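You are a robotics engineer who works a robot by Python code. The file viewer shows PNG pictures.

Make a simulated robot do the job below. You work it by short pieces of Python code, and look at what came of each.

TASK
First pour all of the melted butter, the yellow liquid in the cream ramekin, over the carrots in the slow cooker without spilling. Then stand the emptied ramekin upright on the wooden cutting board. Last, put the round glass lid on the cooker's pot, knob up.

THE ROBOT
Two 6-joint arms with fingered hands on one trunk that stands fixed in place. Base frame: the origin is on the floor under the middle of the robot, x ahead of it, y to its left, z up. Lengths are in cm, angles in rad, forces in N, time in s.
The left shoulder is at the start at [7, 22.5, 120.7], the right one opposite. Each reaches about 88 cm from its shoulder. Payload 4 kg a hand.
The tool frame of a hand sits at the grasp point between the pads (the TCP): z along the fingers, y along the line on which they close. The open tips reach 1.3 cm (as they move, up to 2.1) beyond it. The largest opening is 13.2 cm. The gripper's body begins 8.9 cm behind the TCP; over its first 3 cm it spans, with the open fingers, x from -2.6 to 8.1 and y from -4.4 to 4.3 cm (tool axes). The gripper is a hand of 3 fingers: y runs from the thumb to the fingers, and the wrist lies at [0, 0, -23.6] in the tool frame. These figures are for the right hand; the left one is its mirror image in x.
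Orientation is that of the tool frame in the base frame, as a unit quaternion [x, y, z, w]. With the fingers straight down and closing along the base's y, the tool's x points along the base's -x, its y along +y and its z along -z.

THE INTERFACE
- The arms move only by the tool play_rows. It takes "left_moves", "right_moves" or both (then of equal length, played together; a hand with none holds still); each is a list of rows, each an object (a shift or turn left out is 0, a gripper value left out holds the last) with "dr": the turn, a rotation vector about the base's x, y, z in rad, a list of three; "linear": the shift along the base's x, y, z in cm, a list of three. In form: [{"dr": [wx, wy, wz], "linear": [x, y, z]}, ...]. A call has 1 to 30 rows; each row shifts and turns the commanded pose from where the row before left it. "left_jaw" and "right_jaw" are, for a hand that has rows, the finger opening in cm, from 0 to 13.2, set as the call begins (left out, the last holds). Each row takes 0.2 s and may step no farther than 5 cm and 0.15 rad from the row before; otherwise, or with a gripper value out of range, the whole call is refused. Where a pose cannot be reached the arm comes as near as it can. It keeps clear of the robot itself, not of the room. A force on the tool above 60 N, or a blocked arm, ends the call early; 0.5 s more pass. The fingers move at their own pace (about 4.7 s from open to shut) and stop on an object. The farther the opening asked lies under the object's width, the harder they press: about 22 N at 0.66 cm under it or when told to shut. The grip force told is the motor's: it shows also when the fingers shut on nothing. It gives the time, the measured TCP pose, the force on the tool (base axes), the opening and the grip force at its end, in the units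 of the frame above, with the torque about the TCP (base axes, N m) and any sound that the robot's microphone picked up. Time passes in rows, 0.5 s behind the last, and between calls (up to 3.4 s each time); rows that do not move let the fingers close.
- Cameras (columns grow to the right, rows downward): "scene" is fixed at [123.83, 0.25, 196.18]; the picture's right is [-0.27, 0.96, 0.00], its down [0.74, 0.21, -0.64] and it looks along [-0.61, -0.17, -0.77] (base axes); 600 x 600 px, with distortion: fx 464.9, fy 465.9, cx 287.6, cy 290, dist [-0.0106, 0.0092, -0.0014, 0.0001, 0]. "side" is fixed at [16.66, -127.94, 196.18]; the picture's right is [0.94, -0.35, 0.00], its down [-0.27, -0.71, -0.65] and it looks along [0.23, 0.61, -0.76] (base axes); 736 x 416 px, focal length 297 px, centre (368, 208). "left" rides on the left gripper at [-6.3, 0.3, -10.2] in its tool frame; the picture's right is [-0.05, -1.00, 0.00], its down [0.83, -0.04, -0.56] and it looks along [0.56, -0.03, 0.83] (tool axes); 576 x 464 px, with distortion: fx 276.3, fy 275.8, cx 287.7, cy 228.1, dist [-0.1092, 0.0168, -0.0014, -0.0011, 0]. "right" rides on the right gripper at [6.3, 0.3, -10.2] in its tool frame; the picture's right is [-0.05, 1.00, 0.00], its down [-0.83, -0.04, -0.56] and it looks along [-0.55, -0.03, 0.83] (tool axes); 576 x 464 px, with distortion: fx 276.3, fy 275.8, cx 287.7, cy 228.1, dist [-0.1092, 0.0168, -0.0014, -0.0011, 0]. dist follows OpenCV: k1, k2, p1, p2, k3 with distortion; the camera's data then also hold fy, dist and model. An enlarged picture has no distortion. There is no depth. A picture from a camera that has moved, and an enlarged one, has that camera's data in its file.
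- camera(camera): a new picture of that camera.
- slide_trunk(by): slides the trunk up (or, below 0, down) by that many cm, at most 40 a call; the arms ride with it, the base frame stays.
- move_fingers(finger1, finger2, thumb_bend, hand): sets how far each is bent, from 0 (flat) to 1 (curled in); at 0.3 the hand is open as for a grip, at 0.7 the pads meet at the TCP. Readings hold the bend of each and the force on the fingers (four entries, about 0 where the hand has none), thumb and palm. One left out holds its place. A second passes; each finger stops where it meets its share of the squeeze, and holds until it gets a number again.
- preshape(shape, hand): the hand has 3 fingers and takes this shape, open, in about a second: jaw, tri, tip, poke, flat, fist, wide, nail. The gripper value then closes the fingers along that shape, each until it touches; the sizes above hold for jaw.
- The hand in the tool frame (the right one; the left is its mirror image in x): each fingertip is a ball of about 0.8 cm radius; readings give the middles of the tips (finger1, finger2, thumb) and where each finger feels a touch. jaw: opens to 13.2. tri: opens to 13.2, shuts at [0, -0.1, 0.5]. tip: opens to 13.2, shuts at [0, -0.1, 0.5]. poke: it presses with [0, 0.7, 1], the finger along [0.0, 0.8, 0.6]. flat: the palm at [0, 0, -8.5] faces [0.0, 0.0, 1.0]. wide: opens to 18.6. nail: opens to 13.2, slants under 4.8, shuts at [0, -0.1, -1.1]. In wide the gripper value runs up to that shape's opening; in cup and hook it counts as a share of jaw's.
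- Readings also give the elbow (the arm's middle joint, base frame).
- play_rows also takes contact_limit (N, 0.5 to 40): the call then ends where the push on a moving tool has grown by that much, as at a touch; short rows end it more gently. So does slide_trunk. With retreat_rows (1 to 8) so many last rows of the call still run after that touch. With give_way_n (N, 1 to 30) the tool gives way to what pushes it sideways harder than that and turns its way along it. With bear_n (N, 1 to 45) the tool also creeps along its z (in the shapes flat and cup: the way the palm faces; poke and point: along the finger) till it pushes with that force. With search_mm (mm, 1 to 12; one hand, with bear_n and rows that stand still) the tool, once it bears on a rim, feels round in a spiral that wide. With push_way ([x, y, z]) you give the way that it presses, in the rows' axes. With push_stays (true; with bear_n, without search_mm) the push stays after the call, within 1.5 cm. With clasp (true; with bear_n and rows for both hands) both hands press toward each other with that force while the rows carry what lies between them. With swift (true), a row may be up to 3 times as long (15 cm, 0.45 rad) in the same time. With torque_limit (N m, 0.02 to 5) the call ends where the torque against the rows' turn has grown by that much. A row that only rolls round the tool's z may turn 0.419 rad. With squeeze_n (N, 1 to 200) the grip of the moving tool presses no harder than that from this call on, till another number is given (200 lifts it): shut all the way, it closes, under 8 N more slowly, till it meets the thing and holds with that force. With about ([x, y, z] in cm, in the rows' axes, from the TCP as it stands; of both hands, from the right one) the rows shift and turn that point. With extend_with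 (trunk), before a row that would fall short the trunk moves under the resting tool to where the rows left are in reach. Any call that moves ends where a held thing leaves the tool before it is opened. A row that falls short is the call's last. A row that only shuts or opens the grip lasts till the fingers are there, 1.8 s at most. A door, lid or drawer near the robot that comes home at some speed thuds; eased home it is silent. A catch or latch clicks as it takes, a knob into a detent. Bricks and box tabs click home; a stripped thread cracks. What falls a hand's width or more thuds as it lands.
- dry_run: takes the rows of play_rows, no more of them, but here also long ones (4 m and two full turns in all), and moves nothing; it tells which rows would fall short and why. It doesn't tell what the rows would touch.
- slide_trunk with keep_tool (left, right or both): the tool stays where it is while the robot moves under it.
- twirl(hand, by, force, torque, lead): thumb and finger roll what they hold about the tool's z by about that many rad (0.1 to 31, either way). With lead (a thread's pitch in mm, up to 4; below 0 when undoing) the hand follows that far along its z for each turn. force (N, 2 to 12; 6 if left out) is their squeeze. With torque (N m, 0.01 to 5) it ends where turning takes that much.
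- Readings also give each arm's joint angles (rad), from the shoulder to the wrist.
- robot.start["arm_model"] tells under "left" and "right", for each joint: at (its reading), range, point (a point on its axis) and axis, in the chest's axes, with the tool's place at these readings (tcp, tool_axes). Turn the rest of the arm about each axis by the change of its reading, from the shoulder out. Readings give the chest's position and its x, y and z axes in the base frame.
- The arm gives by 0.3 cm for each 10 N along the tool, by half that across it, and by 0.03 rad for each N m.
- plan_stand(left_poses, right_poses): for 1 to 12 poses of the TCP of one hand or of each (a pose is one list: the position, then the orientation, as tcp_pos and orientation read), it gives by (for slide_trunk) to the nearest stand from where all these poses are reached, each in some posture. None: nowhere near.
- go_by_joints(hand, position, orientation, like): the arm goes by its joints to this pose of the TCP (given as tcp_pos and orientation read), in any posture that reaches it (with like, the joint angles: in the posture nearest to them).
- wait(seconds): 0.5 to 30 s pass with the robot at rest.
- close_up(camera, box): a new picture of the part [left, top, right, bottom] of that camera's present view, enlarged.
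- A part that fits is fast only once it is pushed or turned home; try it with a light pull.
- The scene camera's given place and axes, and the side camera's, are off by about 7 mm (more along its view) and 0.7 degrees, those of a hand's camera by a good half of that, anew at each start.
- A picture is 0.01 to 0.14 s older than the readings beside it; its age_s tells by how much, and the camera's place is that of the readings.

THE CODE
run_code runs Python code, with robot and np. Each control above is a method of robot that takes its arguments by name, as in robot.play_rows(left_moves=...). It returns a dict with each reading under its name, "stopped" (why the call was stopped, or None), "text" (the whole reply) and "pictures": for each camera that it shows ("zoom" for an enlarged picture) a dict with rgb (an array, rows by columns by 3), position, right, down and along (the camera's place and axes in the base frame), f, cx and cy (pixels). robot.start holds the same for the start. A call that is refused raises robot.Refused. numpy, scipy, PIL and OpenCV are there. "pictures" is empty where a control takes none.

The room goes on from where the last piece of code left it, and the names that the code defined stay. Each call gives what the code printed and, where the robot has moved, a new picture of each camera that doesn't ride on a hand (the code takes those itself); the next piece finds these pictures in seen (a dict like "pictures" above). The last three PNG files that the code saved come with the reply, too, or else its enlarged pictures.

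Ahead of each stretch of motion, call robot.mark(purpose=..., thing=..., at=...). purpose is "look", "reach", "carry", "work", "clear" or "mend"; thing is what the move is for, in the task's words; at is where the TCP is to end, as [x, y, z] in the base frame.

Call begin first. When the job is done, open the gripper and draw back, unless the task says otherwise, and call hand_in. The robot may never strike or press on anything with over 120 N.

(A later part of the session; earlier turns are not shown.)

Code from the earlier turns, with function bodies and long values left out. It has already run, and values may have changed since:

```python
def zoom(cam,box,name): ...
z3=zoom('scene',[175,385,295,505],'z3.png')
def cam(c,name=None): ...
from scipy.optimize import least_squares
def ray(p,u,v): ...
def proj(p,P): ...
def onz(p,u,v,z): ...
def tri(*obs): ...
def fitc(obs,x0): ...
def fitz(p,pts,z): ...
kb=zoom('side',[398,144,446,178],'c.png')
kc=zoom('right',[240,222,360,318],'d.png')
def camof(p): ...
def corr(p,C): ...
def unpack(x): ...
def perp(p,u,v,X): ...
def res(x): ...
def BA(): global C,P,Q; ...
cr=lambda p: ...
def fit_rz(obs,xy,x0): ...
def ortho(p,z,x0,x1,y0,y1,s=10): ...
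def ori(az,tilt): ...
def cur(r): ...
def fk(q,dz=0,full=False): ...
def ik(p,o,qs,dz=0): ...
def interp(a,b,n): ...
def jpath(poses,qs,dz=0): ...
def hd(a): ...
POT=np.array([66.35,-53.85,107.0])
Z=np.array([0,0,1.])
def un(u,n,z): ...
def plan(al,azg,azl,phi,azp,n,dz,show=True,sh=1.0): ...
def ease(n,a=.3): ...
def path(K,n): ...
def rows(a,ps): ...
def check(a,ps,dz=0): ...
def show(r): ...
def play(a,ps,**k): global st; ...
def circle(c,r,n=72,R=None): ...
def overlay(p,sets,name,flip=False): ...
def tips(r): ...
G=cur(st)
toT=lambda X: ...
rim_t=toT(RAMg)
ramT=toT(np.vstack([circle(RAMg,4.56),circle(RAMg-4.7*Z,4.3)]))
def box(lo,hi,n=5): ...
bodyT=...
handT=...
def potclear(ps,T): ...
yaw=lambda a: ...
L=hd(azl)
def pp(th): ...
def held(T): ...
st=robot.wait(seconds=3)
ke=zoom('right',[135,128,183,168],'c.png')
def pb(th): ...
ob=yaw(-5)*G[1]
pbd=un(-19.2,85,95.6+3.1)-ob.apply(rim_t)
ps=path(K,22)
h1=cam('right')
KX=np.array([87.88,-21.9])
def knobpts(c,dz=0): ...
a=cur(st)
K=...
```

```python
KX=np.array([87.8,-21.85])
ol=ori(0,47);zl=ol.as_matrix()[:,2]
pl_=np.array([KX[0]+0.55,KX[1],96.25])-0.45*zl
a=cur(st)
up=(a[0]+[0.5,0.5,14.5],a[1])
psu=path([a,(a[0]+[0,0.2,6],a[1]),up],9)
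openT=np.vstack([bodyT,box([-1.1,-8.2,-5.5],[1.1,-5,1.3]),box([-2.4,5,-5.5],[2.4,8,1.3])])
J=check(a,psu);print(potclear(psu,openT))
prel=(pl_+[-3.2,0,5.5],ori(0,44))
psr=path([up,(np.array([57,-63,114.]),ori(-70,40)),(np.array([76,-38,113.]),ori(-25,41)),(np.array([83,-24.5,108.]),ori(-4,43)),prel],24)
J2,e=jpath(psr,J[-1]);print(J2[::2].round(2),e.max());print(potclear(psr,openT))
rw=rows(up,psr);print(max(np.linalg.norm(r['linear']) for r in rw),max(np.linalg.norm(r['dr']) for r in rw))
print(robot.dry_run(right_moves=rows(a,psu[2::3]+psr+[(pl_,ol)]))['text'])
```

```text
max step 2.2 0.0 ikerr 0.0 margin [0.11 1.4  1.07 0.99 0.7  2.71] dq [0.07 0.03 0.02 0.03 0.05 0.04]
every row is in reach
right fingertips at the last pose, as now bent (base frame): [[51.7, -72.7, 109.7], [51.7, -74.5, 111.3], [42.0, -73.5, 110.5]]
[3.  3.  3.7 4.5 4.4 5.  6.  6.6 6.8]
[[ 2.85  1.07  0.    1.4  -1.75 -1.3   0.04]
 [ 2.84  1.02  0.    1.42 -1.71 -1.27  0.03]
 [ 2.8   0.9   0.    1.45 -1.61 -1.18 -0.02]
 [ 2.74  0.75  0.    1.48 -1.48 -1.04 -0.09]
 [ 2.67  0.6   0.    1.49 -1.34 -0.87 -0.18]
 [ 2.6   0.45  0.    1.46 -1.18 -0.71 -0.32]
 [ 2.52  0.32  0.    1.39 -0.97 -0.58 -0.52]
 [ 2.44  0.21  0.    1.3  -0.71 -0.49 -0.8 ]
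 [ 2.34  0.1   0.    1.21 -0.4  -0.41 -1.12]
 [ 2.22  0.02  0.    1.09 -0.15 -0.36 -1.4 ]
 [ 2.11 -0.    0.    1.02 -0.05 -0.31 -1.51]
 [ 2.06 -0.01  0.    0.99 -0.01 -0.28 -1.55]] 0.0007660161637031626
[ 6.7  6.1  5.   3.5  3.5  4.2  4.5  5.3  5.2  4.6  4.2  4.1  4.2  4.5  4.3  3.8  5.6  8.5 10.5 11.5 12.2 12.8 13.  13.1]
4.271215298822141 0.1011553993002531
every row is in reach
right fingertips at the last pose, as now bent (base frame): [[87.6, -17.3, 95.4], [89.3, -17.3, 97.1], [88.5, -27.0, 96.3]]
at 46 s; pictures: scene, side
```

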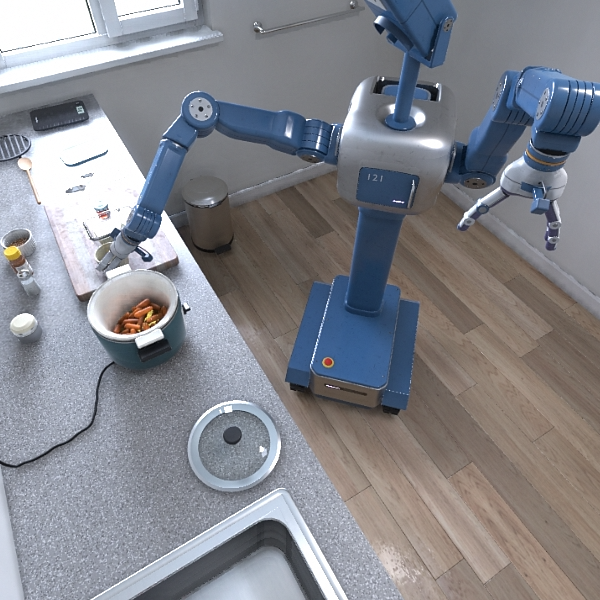

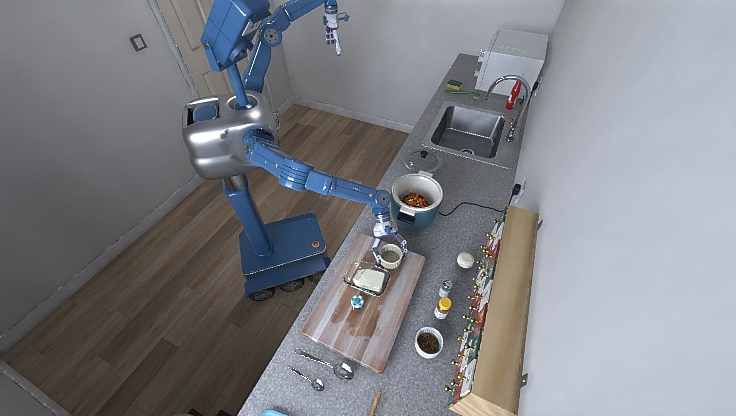

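```python
robot.mark(purpose='clear',thing='emptied ramekin',at=[float(x) for x in up[0]])
st=robot.play_rows(right_moves=[{'linear':[0,0,0]}],right_jaw=11.4);print(st['right_finger_gap'],st['right_fingertips'],st['right_finger forces'],st['right_tcp_pos'])
assert st['right_finger_gap']>10.7
play(a,psu)
assert st['stopped'] is None
robot.mark(purpose='reach',thing='round glass lid',at=[float(x) for x in pl_])
play(cur(st),psr,right_jaw=6.5)
h1=cam('right');overlay(h1,knobpts(KX)+[(tips(st),(255,255,0))],'a.png',True)
u,v=proj(cr(h1),[*KX,95.8])[0]
k1=zoom('right',[int(u-60),int(v-48),int(u+60),int(v+48)],'b.png');overlay(k1,knobpts(KX),'b.png',True)
s2=zoom('side',[340,215,440,300],'c.png')
```

```text
11.38 [[1.19, 6.45, 0.49], [-1.2, 6.58, 0.55], [0.09, -6.71, 0.44]] [0.0, 0.0, 0.0, 0.0, 0.0, 0.1] [46.7, -73.86, 96.32]
stopped: None
t: 49.3
right_tcp_pos: [47.42, -73.25, 110.9]
right_orientation: [0.667, 0.66, -0.242, 0.245]
right_contact_force: [0.0, 1.0, 0.1]
right_wrist_torque: [-0.01, -0.01, -0.03]
right_finger_gap: 11.4
right_grip_force: 0.0
right_shape: jaw
right_bend: [0.35, 0.36, 0.35]
right_finger forces: [0.0, 0.0, 0.0, 0.1, 0.0, 0.0]
right_fingertips: [[1.19, 6.45, 0.49], [-1.2, 6.58, 0.55], [-0.01, -6.6, 0.49]]
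right_joint angles: [2.859, 1.07, 0.0, 1.412, -1.758, -1.309, 0.049]
right_elbow: [13.99, -50.61, 135.04]
right joints allow a turn about the tool's z of: [2.967, -2.967]
trunk travel left (down, up): [-74.0, 10.0]
chest position: [2.3, -0.06, 120.68]
chest axes: [[0.9998, 0.0, -0.0191], [0.0, 1.0, 0.0001], [0.0191, -0.0001, 0.9998]]
err [0.29 0.11 0.08] [-0.003 -0.002  0.002]
stopped: None
t: 54.3
right_tcp_pos: [84.68, -21.96, 102.18]
right_orientation: [0.001, 0.928, 0.001, 0.373]
right_contact_force: [-0.6, -0.2, 0.3]
right_wrist_torque: [-0.02, -0.01, -0.02]
right_finger_gap: 6.49
right_grip_force: 0.1
right_shape: jaw
right_bend: [0.51, 0.51, 0.5]
right_finger forces: [0.1, 0.1, 0.1, 0.1, 0.0, 0.0]
right_fingertips: [[1.21, 3.95, 0.5], [-1.21, 3.96, 0.42], [-0.07, -4.18, 0.41]]
right_joint angles: [2.065, -0.01, 0.0, 1.004, -0.003, -0.279, -1.553]
right_elbow: [36.99, -22.14, 133.64]
right joints allow a turn about the tool's z of: [4.538, -1.396]
trunk travel left (down, up): [-74.0, 10.0]
chest position: [2.31, -0.05, 120.68]
chest axes: [[0.9998, 0.0, -0.0192], [0.0, 1.0, 0.0001], [0.0192, -0.0001, 0.9998]]
err [-0.141 -0.11   0.123] [ 0.003  0.004 -0.001]
b.png (461, 576, 3) {'position': array([ 73.08, -21.64, 105.23]), 'right': array([0.039, 0.999, 0.037]), 'down': array([ 0.217, -0.045,  0.975]), 'along': array([ 0.976, -0.03 , -0.218]), 'f': 1260.4, 'cx': 295.3, 'cy': 685.8, 'age_s': 0.022}
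c.png (416, 736, 3) {'position': array([  16.66, -127.94,  196.18]), 'right': array([ 0.936, -0.351,  0.   ]), 'down': array([-0.267, -0.713, -0.648]), 'along': array([ 0.228,  0.607, -0.761]), 'f': 1452.5, 'cx': 260.3, 'cy': -34.3, 'age_s': 0.087}
at 55 s; pictures: scene, side, a.png, b.png, c.png
```

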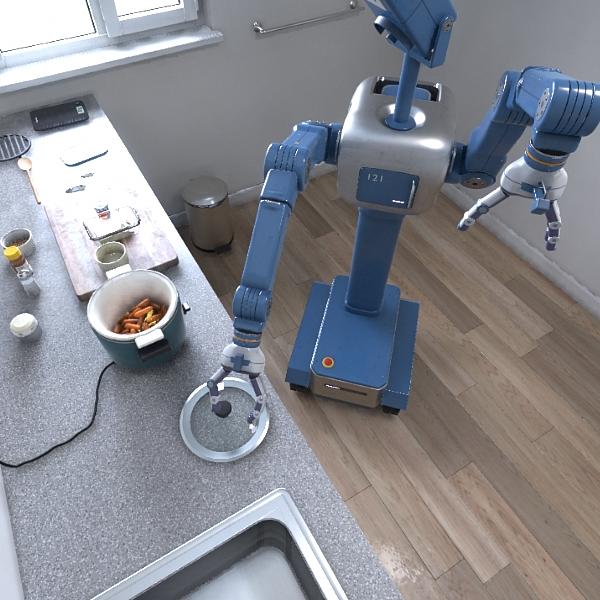

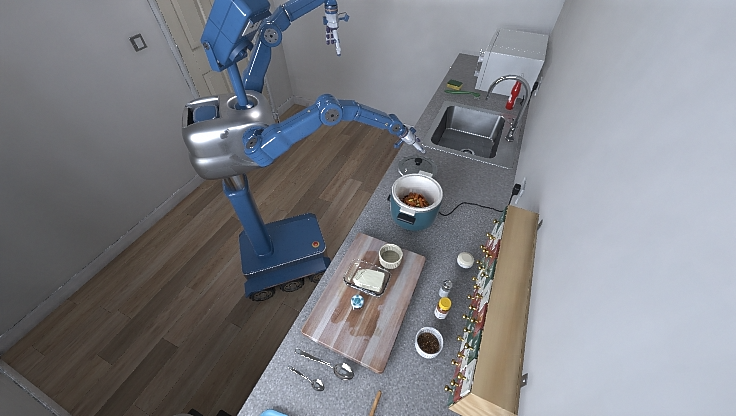

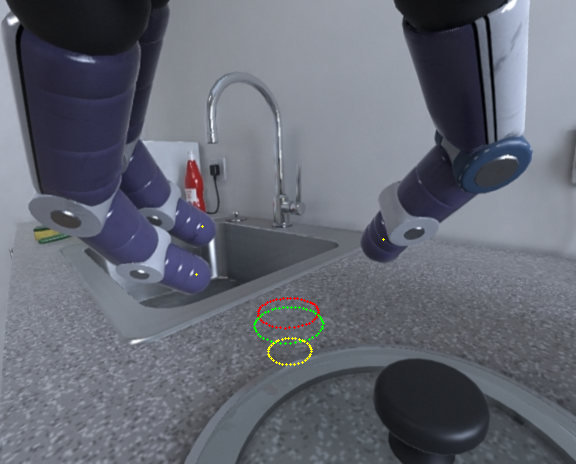

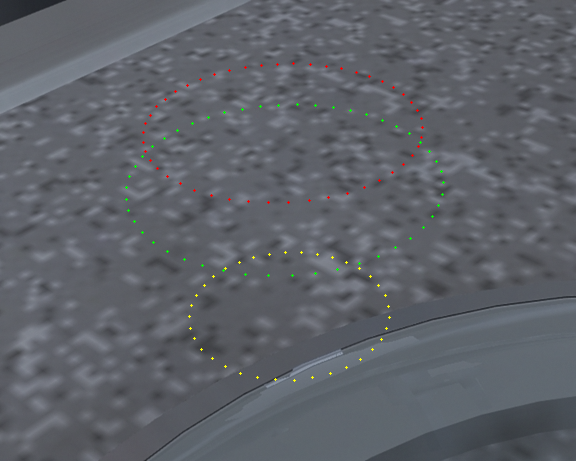

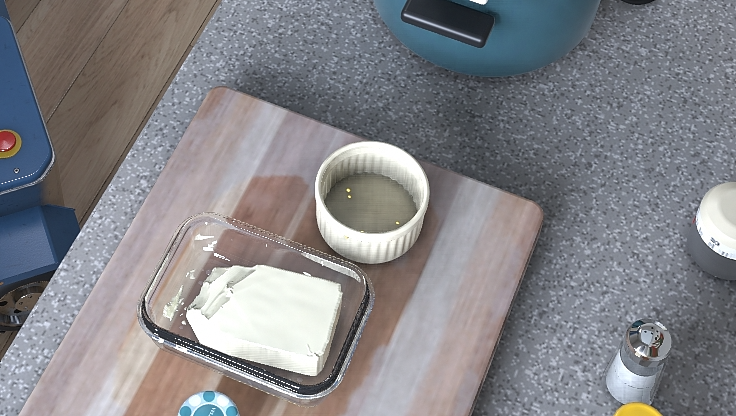

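```python
l1=zoom('scene',[170,360,280,470],'a.png')
l2=zoom('side',[385,140,449,184],'b.png')
l3=zoom('right',[60,0,230,136],'c.png')
```

```text
a.png (600, 600, 3) {'position': array([123.83,   0.25, 196.18]), 'right': array([-0.269,  0.963,  0.   ]), 'down': array([ 0.742,  0.207, -0.638]), 'along': array([-0.614, -0.171, -0.77 ]), 'f': 2525.4, 'cx': 641.0, 'cy': -379.7, 'age_s': 0.087}
b.png (416, 736, 3) {'position': array([  16.66, -127.94,  196.18]), 'right': array([ 0.936, -0.351,  0.   ]), 'down': array([-0.267, -0.713, -0.648]), 'along': array([ 0.228,  0.607, -0.761]), 'f': 2805.9, 'cx': -95.3, 'cy': 642.9, 'age_s': 0.087}
c.png (461, 576, 3) {'position': array([ 73.08, -21.64, 105.23]), 'right': array([0.039, 0.999, 0.037]), 'down': array([ 0.217, -0.045,  0.975]), 'along': array([ 0.976, -0.03 , -0.218]), 'f': 745.4, 'cx': 722.5, 'cy': 713.3, 'age_s': 0.022}
at 55 s; pictures: a.png, b.png, c.png
```

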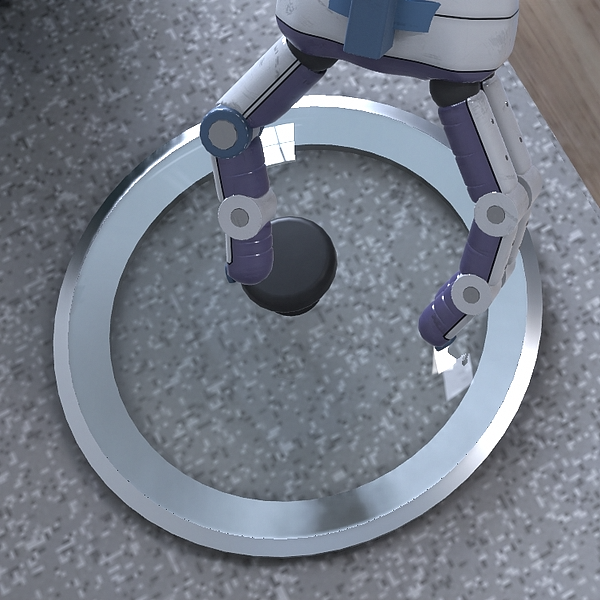

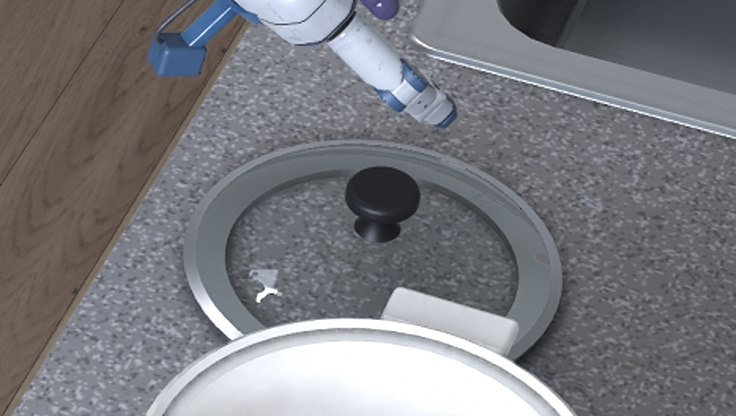

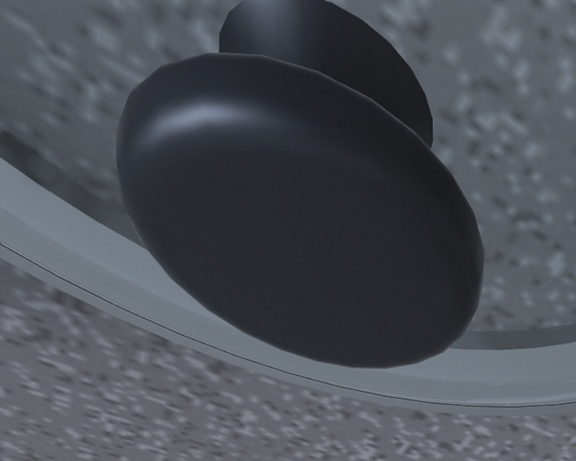

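```python
from scipy.optimize import minimize_scalar
def sdk(X,x,f=0.35):
    r=np.hypot(X[0]-x[0],X[1]-x[1])-(x[4]-f);z=abs(X[2]-(x[2]+x[3])/2)-((x[3]-x[2])/2-f)
    return np.hypot(max(r,0),max(z,0))+min(max(r,z),0)-f
def silres(x,obs):
    out=[]
    for p,l,w in obs:
        q=cr(p)
        for u,v in l:
            o,d=ray(q,u,v);t0=(np.array([x[0],x[1],x[2]])-o)@d
            out.append(w*minimize_scalar(lambda t:sdk(o+t*d,x),bounds=(t0-6,t0+6),method='bounded',options={'xatol':1e-7}).fun)
    return out
obsk=[(l1,[(292,216),(325,229),(338,262),(325,295),(290,311),(255,299)],1),
      (l2,[(345,193),(380,166),(420,197),(382,223),(356,175),(410,178)],1),
      (l3,[(116,160),(128,95),(165,65),(230,53),(320,73),(400,120),(455,180),(484,265),(470,325),(420,362),(360,367),(280,349),(200,305),(140,238)],2)]
s=least_squares(lambda x:silres(x,obsk),[82.5,-27,96.1,97.1,2.05],diff_step=1e-5);print(s.x,np.round(s.fun,2))
KN=s.x
print(fitz(cr(l1),[(53,335),(90,215),(165,138),(320,94),(541,310),(500,440),(400,530),(290,557),(170,525),(80,430)],92.09))
print(fitz(cr(l2),[(183,250),(215,187),(290,147),(370,140),(470,165),(540,220),(563,280),(545,332),(210,315)],92.09))
print('foot',fit_rz([(l2,[(354,228),(401,231),(377,243)]),(l1,[(296,316)]),(l3,[(219,40),(228,12),(330,2),(385,38),(420,85),(433,130)])],KN[:2],[94.4,1.3]))
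p1=zoom('scene',[80,255,190,365],'a.png');overlay(p1,[(circle(POT,10.26),(255,0,0))],'a.png')
p2=zoom('side',[376,166,458,218],'b.png');overlay(p2,[(circle(POT,10.26),(255,0,0))],'b.png')
a=cur(st)
for t in (26,28,30,32,34,36):
    ol=ori(-4,t);zl=ol.as_matrix()[:,2]
    pl_=np.array([KN[0]+0.4,KN[1],96.1])-0.45*zl
    print(t,robot.dry_run(right_moves=rows(a,[(pl_,ol)]))['text'].split('\n')[0],ik(pl_,ol,[1.7,0,0,.8,0,-.5,-1.57]))
```

```text
[ 81.748 -26.214  96.767  96.767   3.261] [ 0. -0.  0. -0.  0.  0.  0.  0. -0. -0.  0. -0. -0.  0. -0. -0. -0. -0. -0. -0. -0. -0. -0. -0. -0. -0.]
(array([ 82.46, -26.08,  10.58]), np.float64(0.25))
(array([ 82.49, -26.13,  10.51]), np.float64(0.08))
foot (array([96.895,  3.152]), np.float64(0.5967764020354154))
a.png (600, 600, 3) {'position': array([123.83,   0.25, 196.18]), 'right': array([-0.269,  0.963,  0.   ]), 'down': array([ 0.742,  0.207, -0.638]), 'along': array([-0.614, -0.171, -0.77 ]), 'f': 2523.5, 'cx': 1129.7, 'cy': 190.7, 'age_s': 0.087}
b.png (416, 736, 3) {'position': array([  16.66, -127.94,  196.18]), 'right': array([ 0.936, -0.351,  0.   ]), 'down': array([-0.267, -0.713, -0.648]), 'along': array([ 0.228,  0.607, -0.761]), 'f': 2374.2, 'cx': -24.0, 'cy': 336.0, 'age_s': 0.087}
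26 every row is in reach (array([ 1.866,  0.051,  0.   ,  0.649, -0.032, -0.745, -1.535]), np.float64(0.000765565571192819))
28 every row is in reach (array([ 1.904,  0.051,  0.   ,  0.739, -0.039, -0.658, -1.529]), np.float64(0.0007655655711897018))
30 every row is in reach (array([ 1.935,  0.052,  0.   ,  0.815, -0.047, -0.577, -1.522]), np.float64(0.0007655655711964236))
32 every row is in reach (array([ 1.96 ,  0.052,  0.   ,  0.882, -0.057, -0.501, -1.513]), np.float64(0.0007655655711890988))
34 every row is in reach (array([ 1.981,  0.053,  0.   ,  0.941, -0.068, -0.428, -1.502]), np.float64(0.0007655655711991466))
36 every row is in reach (array([ 1.998,  0.053,  0.   ,  0.993, -0.084, -0.358, -1.487]), np.float64(0.0007655655711903647))
at 55 s; pictures: scene, side, a.png, b.png
```

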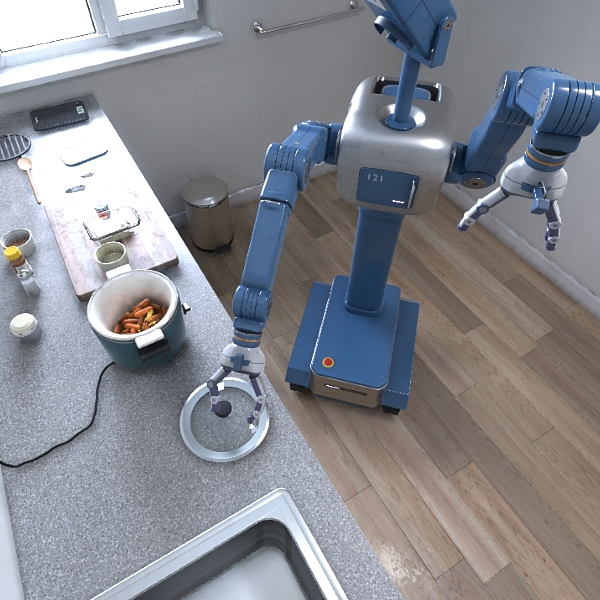

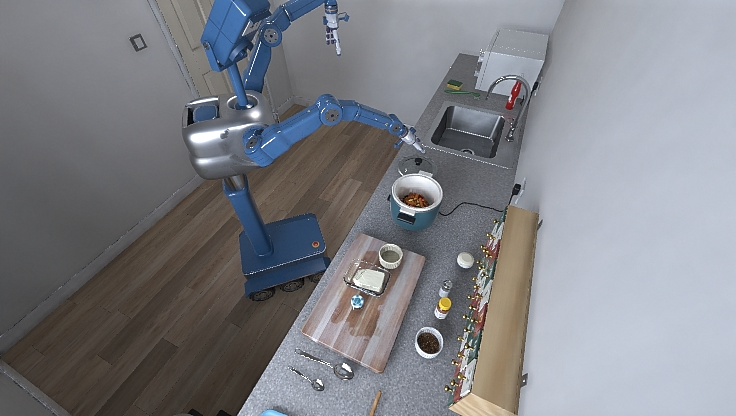

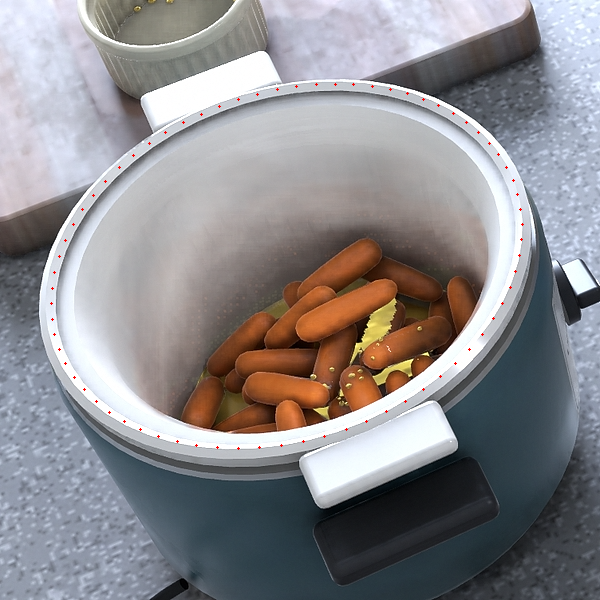

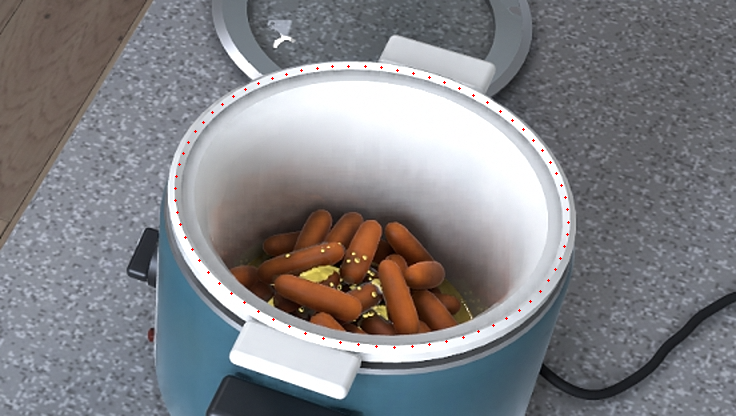

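```python
s=least_squares(lambda x:silres([x[0],x[1],x[2]-x[3],x[2],x[4]],obsk),[82.47,-26.1,97.1,1.0,2.05],diff_step=1e-5,bounds=([81,-27,96,.8,1.8],[84,-25,98,1.5,2.3]));print(s.x,np.round(s.fun,2))
KN=s.x
print('foot',fit_rz([(l2,[(354,228),(401,231),(377,243)]),(l1,[(296,316)]),(l3,[(219,40),(228,12),(330,2),(385,38),(420,85),(433,130)])],KN[:2],[94.4,1.3]))
for t in (28,29,30,32):
    ol=ori(-4,t);zl=ol.as_matrix()[:,2]
    pl_=np.array([KN[0]+0.4,KN[1],96.1])-0.45*zl
    print(t,robot.dry_run(right_moves=rows(a,[(pl_,ol)]))['text'].split('\n')[0],ik(pl_,ol,[1.7,0,0,.8,0,-.5,-1.57]))
overlay(l1,[(tips(st),(255,255,0))],'a.png');overlay(l2,[(tips(st),(255,255,0))],'b.png')
```

```text
[ 81.716 -26.965  96.713   0.863   2.3  ] [-0.43 -0.16  0.42  0.72  0.59  0.11 -0.05  0.98  0.4  -0.43  0.59  0.82 -0.01  0.11  0.11  0.09  0.03 -0.07 -0.25 -0.56 -0.58 -0.34 -0.22 -0.09 -0.   -0.02]
foot (array([93.91 ,  1.528]), np.float64(0.9822893582031165))
28 every row is in reach (array([ 1.904,  0.064,  0.   ,  0.738, -0.035, -0.658, -1.545]), np.float64(0.0007655655711911476))
29 every row is in reach (array([ 1.92 ,  0.065,  0.   ,  0.778, -0.039, -0.617, -1.542]), np.float64(0.0007655655711891155))
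30 every row is in reach (array([ 1.935,  0.065,  0.   ,  0.815, -0.043, -0.577, -1.539]), np.float64(0.0007655655711967565))
32 every row is in reach (array([ 1.96 ,  0.066,  0.   ,  0.881, -0.051, -0.501, -1.532]), np.float64(0.0007655655711957609))
at 55 s; pictures: scene, side, a.png, b.png
```

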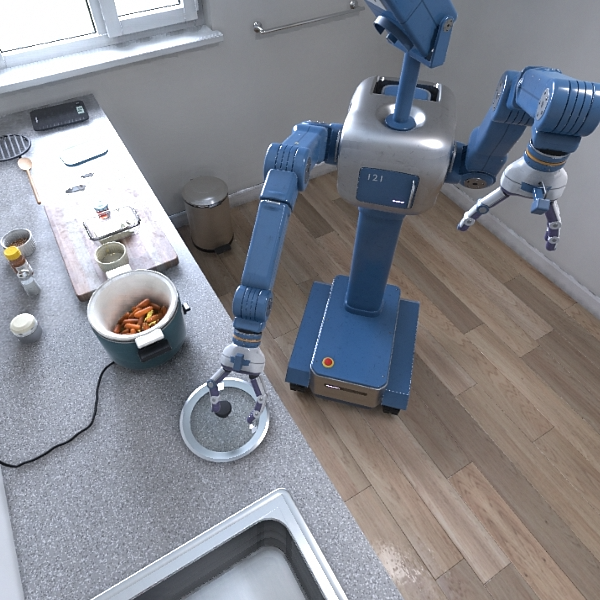

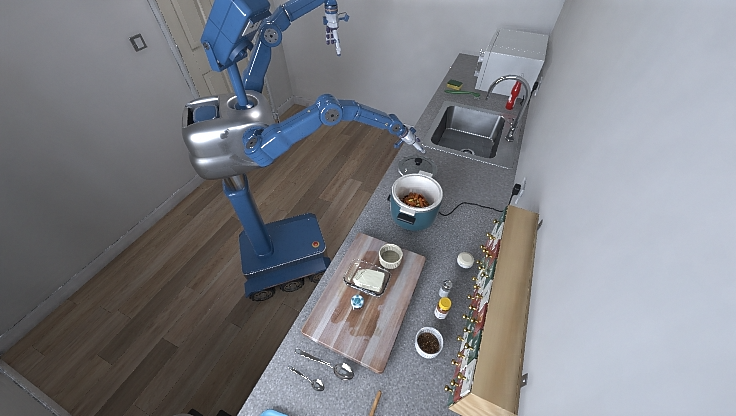

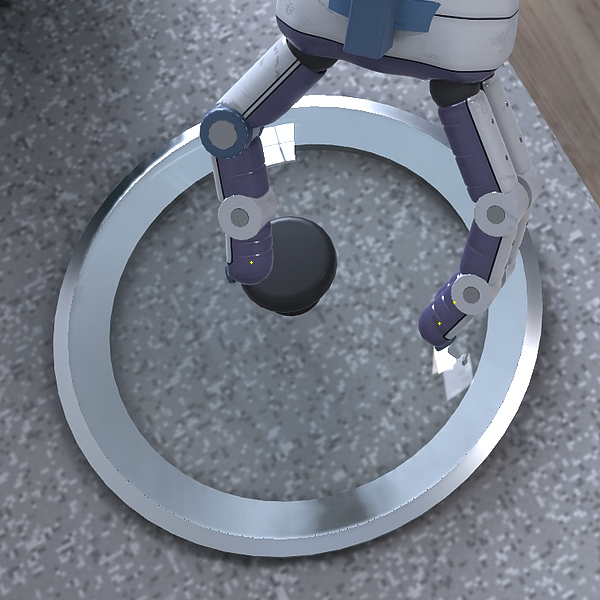

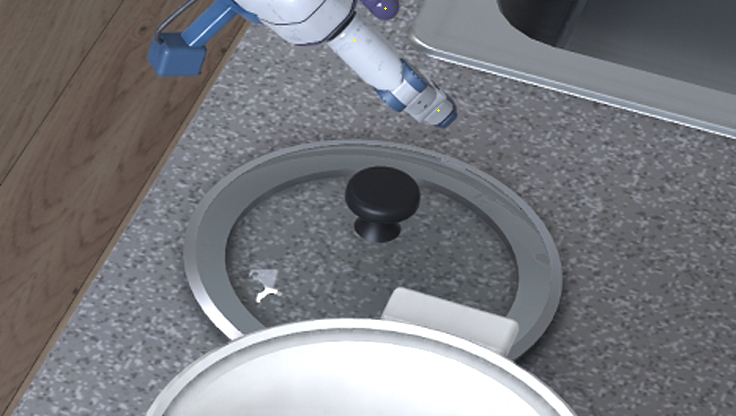

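```python
KX=np.array([82.47,-26.1])
h1=cam('right');overlay(h1,knobpts(KX)+[(circle([*KX,92.09],10.53,144)[np.r_[0:36,120:144]],(0,255,255))],'a.png')
overlay(l3,knobpts(KX),'b.png');overlay(l2,knobpts(KX),'c.png')
for ob_ in obsk:
    s=least_squares(lambda x:silres([x[0],x[1],96.15,97.15,2.08],[ob_]),[82.47,-26.1],diff_step=1e-5);print(s.x,np.round(s.fun,2))
```

```text
[ 82.459 -26.1  ] [-0.05 -0.05 -0.03  0.01 -0.03 -0.08]
[ 82.505 -26.033] [-0.05  0.04 -0.06 -0.11 -0.1  -0.08]
[ 81.216 -26.819] [-0.09 -0.01 -0.03 -0.03 -0.02 -0.02 -0.04 -0.06 -0.1  -0.06 -0.06 -0.03 -0.02 -0.09]
at 55 s; pictures: a.png, b.png, c.png
```

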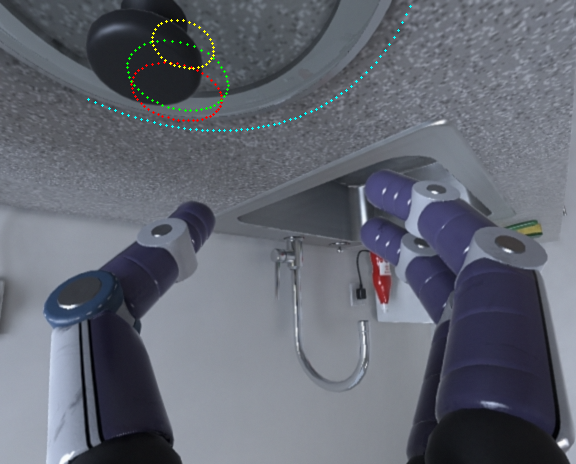

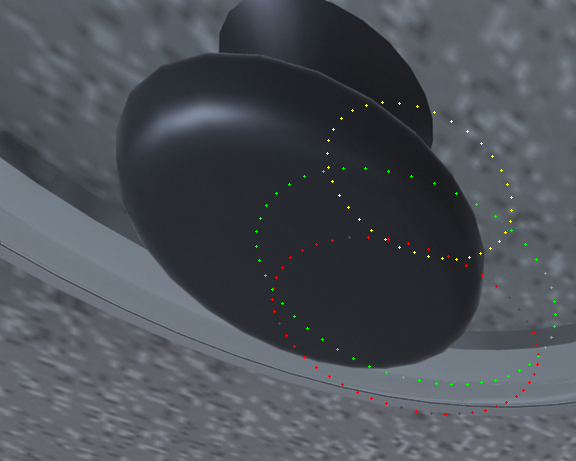

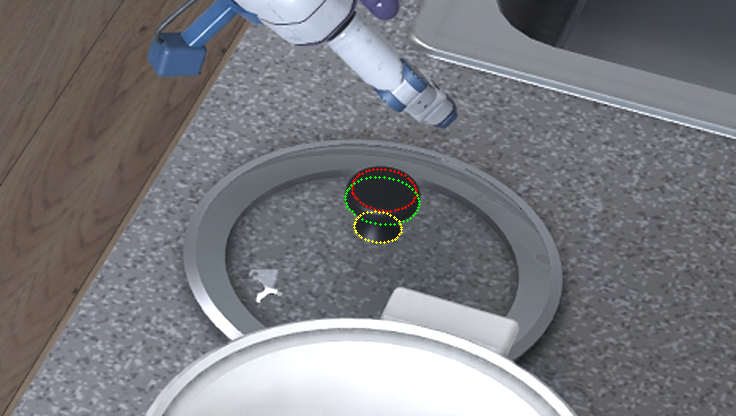

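```python
st=robot.wait(seconds=1.0);show(st)
l1=zoom('scene',[160,345,280,465],'a.png')
l2=zoom('side',[380,142,444,186],'b.png')
h1=cam('right','c.png')
```

```text
stopped: None
t: 55.7
right_tcp_pos: [84.67, -21.96, 102.21]
right_orientation: [0.001, 0.928, 0.001, 0.373]
right_contact_force: [0.5, -0.2, -0.9]
right_mean force: [0.03, 0.08, -0.09]
right_wrist_torque: [0.01, 0.01, -0.01]
right_finger_gap: 6.49
right_grip_force: 0.1
right_shape: jaw
right_bend: [0.51, 0.51, 0.5]
right_finger forces: [0.1, 0.0, 0.1, 0.1, 0.0, 0.0]
right_fingertips: [[1.21, 3.95, 0.5], [-1.21, 3.96, 0.42], [-0.07, -4.18, 0.41]]
right_joint angles: [2.066, -0.01, 0.0, 1.005, -0.003, -0.278, -1.553]
right_elbow: [36.99, -22.14, 133.64]
trunk travel left (down, up): [-74.0, 10.0]
chest position: [2.31, -0.04, 120.68]
chest axes: [[0.9998, 0.0, -0.0192], [0.0, 1.0, 0.0], [0.0192, 0.0, 0.9998]]
a.png (600, 600, 3) {'position': array([123.83,   0.25, 196.18]), 'right': array([-0.269,  0.963,  0.   ]), 'down': array([ 0.742,  0.207, -0.638]), 'along': array([-0.614, -0.171, -0.77 ]), 'f': 2317.5, 'cx': 638.0, 'cy': -273.9, 'age_s': 0.09}
b.png (416, 736, 3) {'position': array([  16.66, -127.94,  196.18]), 'right': array([ 0.936, -0.351,  0.   ]), 'down': array([-0.267, -0.713, -0.648]), 'along': array([ 0.228,  0.607, -0.761]), 'f': 2805.9, 'cx': -48.0, 'cy': 624.0, 'age_s': 0.089}
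at 56 s; pictures: scene, side, a.png, b.png, c.png
```

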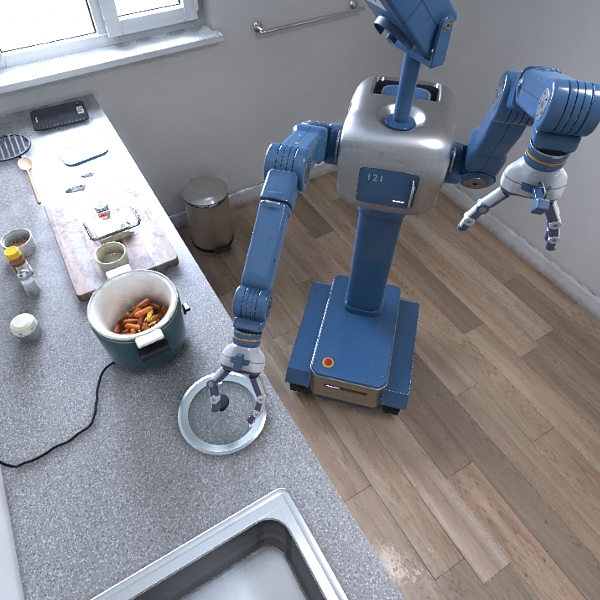

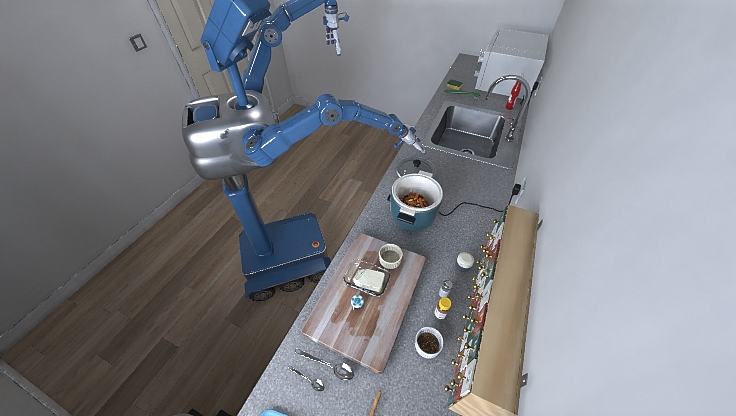

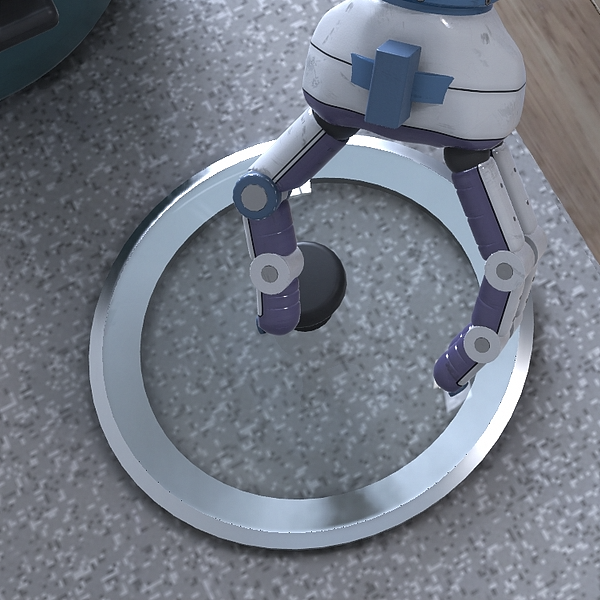

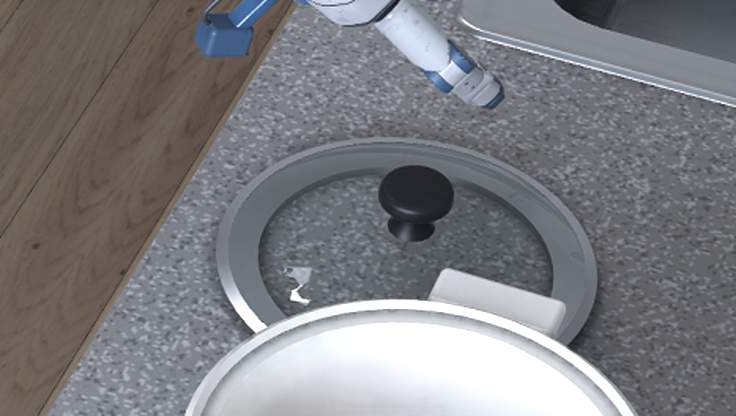

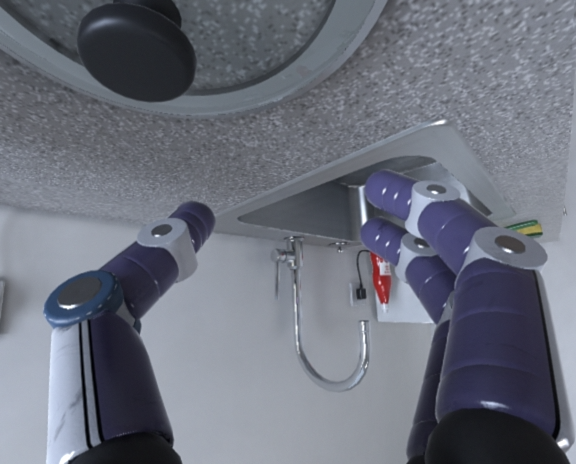

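```python
obsk=[(l1,[(305,241),(333,251),(347,283),(335,313),(305,328)],1),
      (l2,[(378,192),(414,165),(454,196),(416,223),(389,174),(444,177)],1),
      (h1,[(77,40),(85,14),(110,3),(150,8),(180,30),(196,62),(186,90),(155,102),(120,95),(92,73)],2)]
for ob_ in obsk:
    s=least_squares(lambda x:silres([x[0],x[1],96.15,97.15,2.04],[ob_]),[81,-27],diff_step=1e-5);print(s.x,np.round(s.fun,2))
s=least_squares(lambda x:silres([x[0],x[1],x[2]-x[3],x[2],x[4]],obsk),[81,-27,97.1,1.0,2.05],diff_step=1e-5,bounds=([79,-29,96,.8,1.8],[84,-25,98,1.5,2.3]));print(s.x,np.round(s.fun,2))
KN=s.x
print(fitz(cr(l1),[(89,355),(122,243),(190,176),(250,147),(534,330),(495,448),(410,522),(305,549),(200,523),(115,442)],92.09))
print(fitz(cr(l2),[(216,250),(248,185),(323,145),(400,137),(503,163),(573,218),(598,282),(580,332),(243,315)],92.09))
a=cur(st)
for t in (22,24,26,28,30):
    ol=ori(-4,t);zl=ol.as_matrix()[:,2]
    pl_=np.array([KN[0]+0.3,KN[1],96.1])-0.45*zl
    print(t,robot.dry_run(right_moves=rows(a,[(pl_+3*Z,ol),(pl_,ol),(pl_+[-.5,0,5],ol),(pl_+[-3,0,20],ol)]))['text'].split('\n')[0],ik(pl_,ol,[1.7,0,0,.8,0,-.5,-1.57]))
```

```text
[ 81.136 -27.168] [ 0.03  0.   -0.01  0.02  0.02]
[ 81.125 -27.105] [ 0.01  0.04 -0.01 -0.04 -0.07 -0.05]
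[ 80.94  -26.992] [-0.08  0.03 -0.02  0.02 -0.08 -0.03 -0.1   0.02  0.05 -0.16]
[ 81.061 -27.08   97.053   1.056   2.029] [ 0.04 -0.06 -0.12 -0.08 -0.   -0.05  0.13  0.08 -0.15 -0.04  0.07 -0.01  0.1   0.03  0.07 -0.02  0.05 -0.06  0.02  0.05 -0.14]
(array([ 81.08, -27.11,  10.59]), np.float64(0.17))
(array([ 81.1 , -27.22,  10.5 ]), np.float64(0.14))
22 right hand would fall short: row 1, 2, 3, 4 (row 1: the arm is stretched; short by 1.2 cm and 0.07 rad; the last pose is in reach with the trunk moved by 5.0 cm; with extend_with the robot looks for a place from which the rows are in reach) (array([ 1.818,  0.065,  0.   ,  0.529, -0.021, -0.886, -1.558]), np.float64(0.0007655655711905825))
24 every row is in reach (array([ 1.871,  0.066,  0.   ,  0.648, -0.027, -0.786, -1.553]), np.float64(0.0007655655711936552))
26 every row is in reach (array([ 1.911,  0.067,  0.   ,  0.74 , -0.034, -0.698, -1.549]), np.float64(0.0007655655711913679))
28 every row is in reach (array([ 1.943,  0.068,  0.   ,  0.818, -0.041, -0.617, -1.544]), np.float64(0.0007655655711922829))
30 every row is in reach (array([ 1.969,  0.069,  0.   ,  0.886, -0.048, -0.541, -1.537]), np.float64(0.0007655655711958334))
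at 56 s; pictures: scene, side
```

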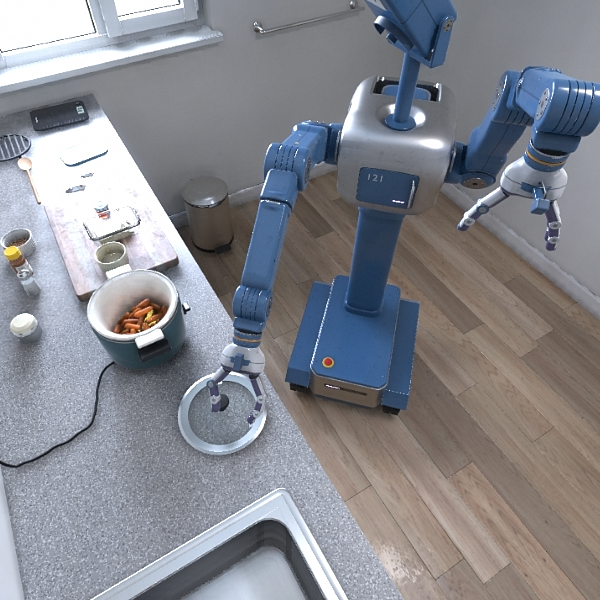

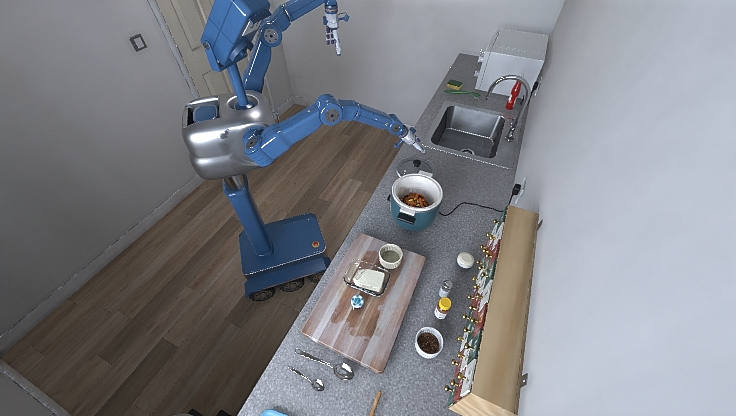

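```python
KX=KN[:2].copy()
ol=ori(-5,26);zl=ol.as_matrix()[:,2]
pl_=np.array([KX[0]+0.2,KX[1]+0.15,96.05])-0.45*zl
robot.mark(purpose='reach',thing='round glass lid',at=[float(x) for x in pl_])
a=cur(st);prel=(pl_+[-0.4,0,2.7],ol)
m=interp(a,prel,3)[1]
ps=path([a,(m[0]+0.8*Z,m[1]),prel],9);J=check(a,ps)
play(a,ps,right_jaw=6.0);print(tips(st))
h1=cam('right');overlay(h1,knobpts(KX,-.1)+[(tips(st),(255,255,0))],'a.png',True)
l1=zoom('scene',[185,360,255,430],'b.png');overlay(l1,knobpts(KX,-.1)+[(tips(st),(255,255,0))],'b.png')
l2=zoom('side',[390,142,440,178],'c.png');overlay(l2,knobpts(KX,-.1)+[(tips(st),(255,255,0))],'c.png')
```

```text
max step 1.2 0.049 ikerr 0.0 margin [0.9  0.39 0.77 2.81 1.3  1.45] dq [0.02 0.01 0.04 0.01 0.07 0.01]
every row is in reach
right fingertips at the last pose, as now bent (base frame): [[80.1, -22.7, 98.0], [82.3, -22.9, 99.0], [80.5, -31.0, 98.6]]
stopped: None
t: 57.7
right_tcp_pos: [80.73, -26.8, 98.93]
right_orientation: [0.039, 0.974, -0.006, 0.224]
right_contact_force: [0.0, 0.4, 0.2]
right_wrist_torque: [-0.01, -0.01, -0.01]
right_finger_gap: 5.95
right_grip_force: 0.2
right_shape: jaw
right_bend: [0.52, 0.52, 0.52]
right_finger forces: [0.0, 0.0, 0.0, 0.0, 0.0, 0.0]
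right_fingertips: [[1.19, 3.83, 0.51], [-1.24, 3.9, 0.42], [0.01, -3.86, 0.43]]
right_joint angles: [1.986, 0.063, 0.0, 0.808, -0.042, -0.707, -1.527]
right_elbow: [37.92, -24.74, 130.98]
right joints allow a turn about the tool's z of: [4.538, -1.396]
trunk travel left (down, up): [-74.0, 10.0]
chest position: [2.3, -0.03, 120.68]
chest axes: [[0.9998, 0.0, -0.0192], [0.0, 1.0, -0.0001], [0.0192, 0.0001, 0.9998]]
err [ 0.065  0.113 -0.224] [0.006 0.001 0.009]
[[ 80.186 -22.91   97.974]
 [ 82.331 -23.015  99.116]
 [ 80.605 -30.66   98.516]]
b.png (600, 600, 3) {'position': array([123.83,   0.25, 196.18]), 'right': array([-0.269,  0.963,  0.   ]), 'down': array([ 0.742,  0.207, -0.638]), 'along': array([-0.614, -0.171, -0.77 ]), 'f': 3972.4, 'cx': 878.4, 'cy': -597.2, 'age_s': 0.078}
c.png (416, 736, 3) {'position': array([  16.66, -127.94,  196.18]), 'right': array([ 0.936, -0.351,  0.   ]), 'down': array([-0.267, -0.713, -0.648]), 'along': array([ 0.228,  0.607, -0.761]), 'f': 3429.4, 'cx': -175.1, 'cy': 762.7, 'age_s': 0.077}
at 58 s; pictures: scene, side, a.png, b.png, c.png
```

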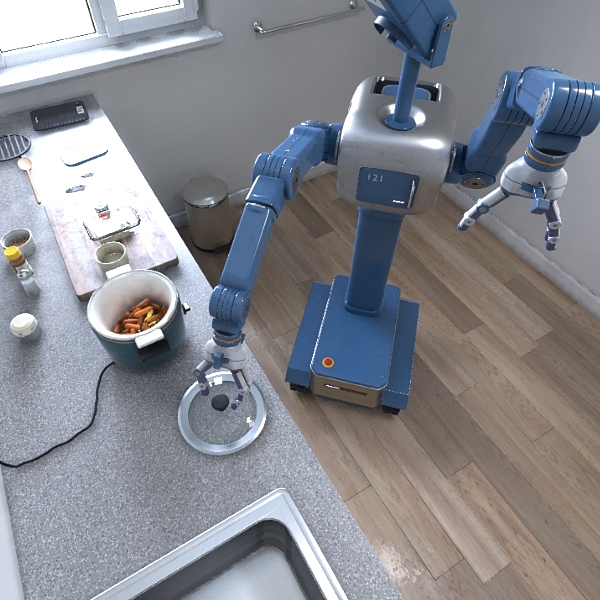

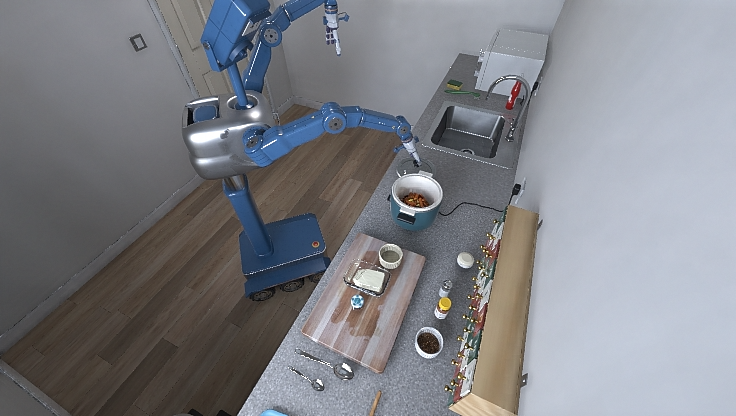

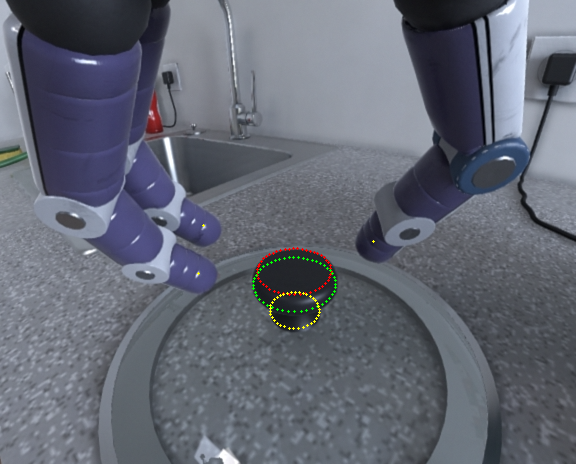

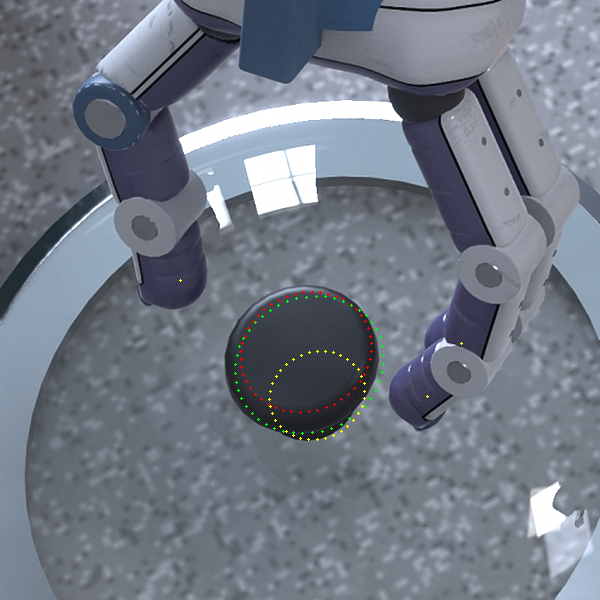

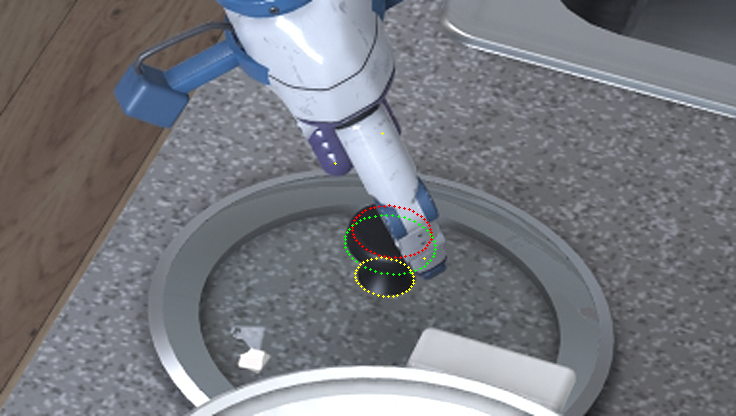

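```python
pl_=np.array([KX[0]+0.08,KX[1]+0.15,96.3])-0.45*zl
a=cur(st);play(a,path([a,(pl_,ol)],6),contact_limit=6);print(tips(st))
if st['stopped'] is None and np.linalg.norm(cur(st)[0]-pl_)<0.35:
    st=robot.play_rows(right_moves=[{'linear':[0,0,0]}]*4,right_jaw=0,squeeze_n=22);show(st);print(tips(st))
h1=cam('right');overlay(h1,knobpts(KX,-.1)+[(tips(st),(255,255,0)),(circle([*KX,92.09],10.53,144)[np.r_[0:44,100:144]],(0,255,255))],'a.png',True)
l1=zoom('scene',[170,355,280,465],'b.png');overlay(l1,[(circle([*KX,92.09],10.53),(255,0,0))],'b.png')
l2=zoom('side',[390,142,440,178],'c.png');overlay(l2,[(circle([*KX,92.09],10.53),(255,0,0))],'c.png')
```

```text
stopped: None
t: 59.4
right_tcp_pos: [80.95, -26.88, 96.71]
right_orientation: [0.043, 0.974, -0.01, 0.223]
right_contact_force: [0.3, -0.1, 0.4]
right_wrist_torque: [0.01, -0.02, 0.01]
right_finger_gap: 5.95
right_grip_force: 0.1
right_shape: jaw
right_bend: [0.52, 0.52, 0.52]
right_finger forces: [0.0, 0.0, 0.0, 0.0, 0.0, 0.1]
right_fingertips: [[1.19, 3.83, 0.51], [-1.24, 3.9, 0.42], [0.01, -3.86, 0.43]]
right_joint angles: [1.934, 0.061, 0.0, 0.777, -0.051, -0.688, -1.513]
right_elbow: [38.31, -24.6, 129.57]
right joints allow a turn about the tool's z of: [4.538, -1.396]
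trunk travel left (down, up): [-74.0, 10.0]
chest position: [2.3, -0.03, 120.68]
chest axes: [[0.9998, 0.0, -0.0191], [0.0, 1.0, -0.0001], [0.0191, 0.0001, 0.9998]]
err [0.005 0.033 0.006] [ 0.     0.004 -0.001]
[[ 80.442 -22.99   95.732]
 [ 82.588 -23.11   96.87 ]
 [ 80.787 -30.741  96.32 ]]
stopped: None
t: 62.8
right_tcp_pos: [81.0, -26.87, 96.71]
right_orientation: [0.044, 0.974, -0.01, 0.223]
right_contact_force: [1.2, 0.0, -0.5]
right_mean force: [-0.22, 0.02, -0.12]
right_wrist_torque: [-0.03, -0.05, -0.04]
right_finger_gap: 3.17
right_grip_force: 15.4
right_shape: jaw
right_bend: [0.65, 0.62, 0.58]
right_finger forces: [6.1, 8.1, 0.0, 0.0, 13.2, 0.0]
right_fingertips: [[1.25, 1.65, 0.54], [-1.19, 2.12, 0.49], [0.0, -2.9, 0.39]]
right_touch: [[0.72, 1.57, -0.15], [-0.94, 1.63, 0.57], [-0.14, -2.17, 0.38]]
right_joint angles: [1.939, 0.059, 0.0, 0.784, -0.051, -0.684, -1.511]
right_elbow: [37.99, -24.29, 129.45]
right joints allow a turn about the tool's z of: [4.538, -1.396]
trunk travel left (down, up): [-74.0, 10.0]
chest position: [2.44, -0.02, 120.73]
chest axes: [[0.9998, 0.0, -0.0199], [0.0, 1.0, 0.0002], [0.0199, -0.0002, 0.9998]]
[[ 80.262 -25.146  95.68 ]
 [ 82.471 -24.874  96.787]
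 [ 80.908 -29.773  96.358]]
b.png (600, 600, 3) {'position': array([123.83,   0.25, 196.18]), 'right': array([-0.269,  0.963,  0.   ]), 'down': array([ 0.742,  0.207, -0.638]), 'along': array([-0.614, -0.171, -0.77 ]), 'f': 2527.3, 'cx': 641.2, 'cy': -353.1, 'age_s': 0.094}
c.png (416, 736, 3) {'position': array([  16.66, -127.94,  196.18]), 'right': array([ 0.936, -0.351,  0.   ]), 'down': array([-0.267, -0.713, -0.648]), 'along': array([ 0.228,  0.607, -0.761]), 'f': 3429.4, 'cx': -175.1, 'cy': 762.7, 'age_s': 0.093}
at 63 s; pictures: scene, side, a.png, b.png, c.png
```

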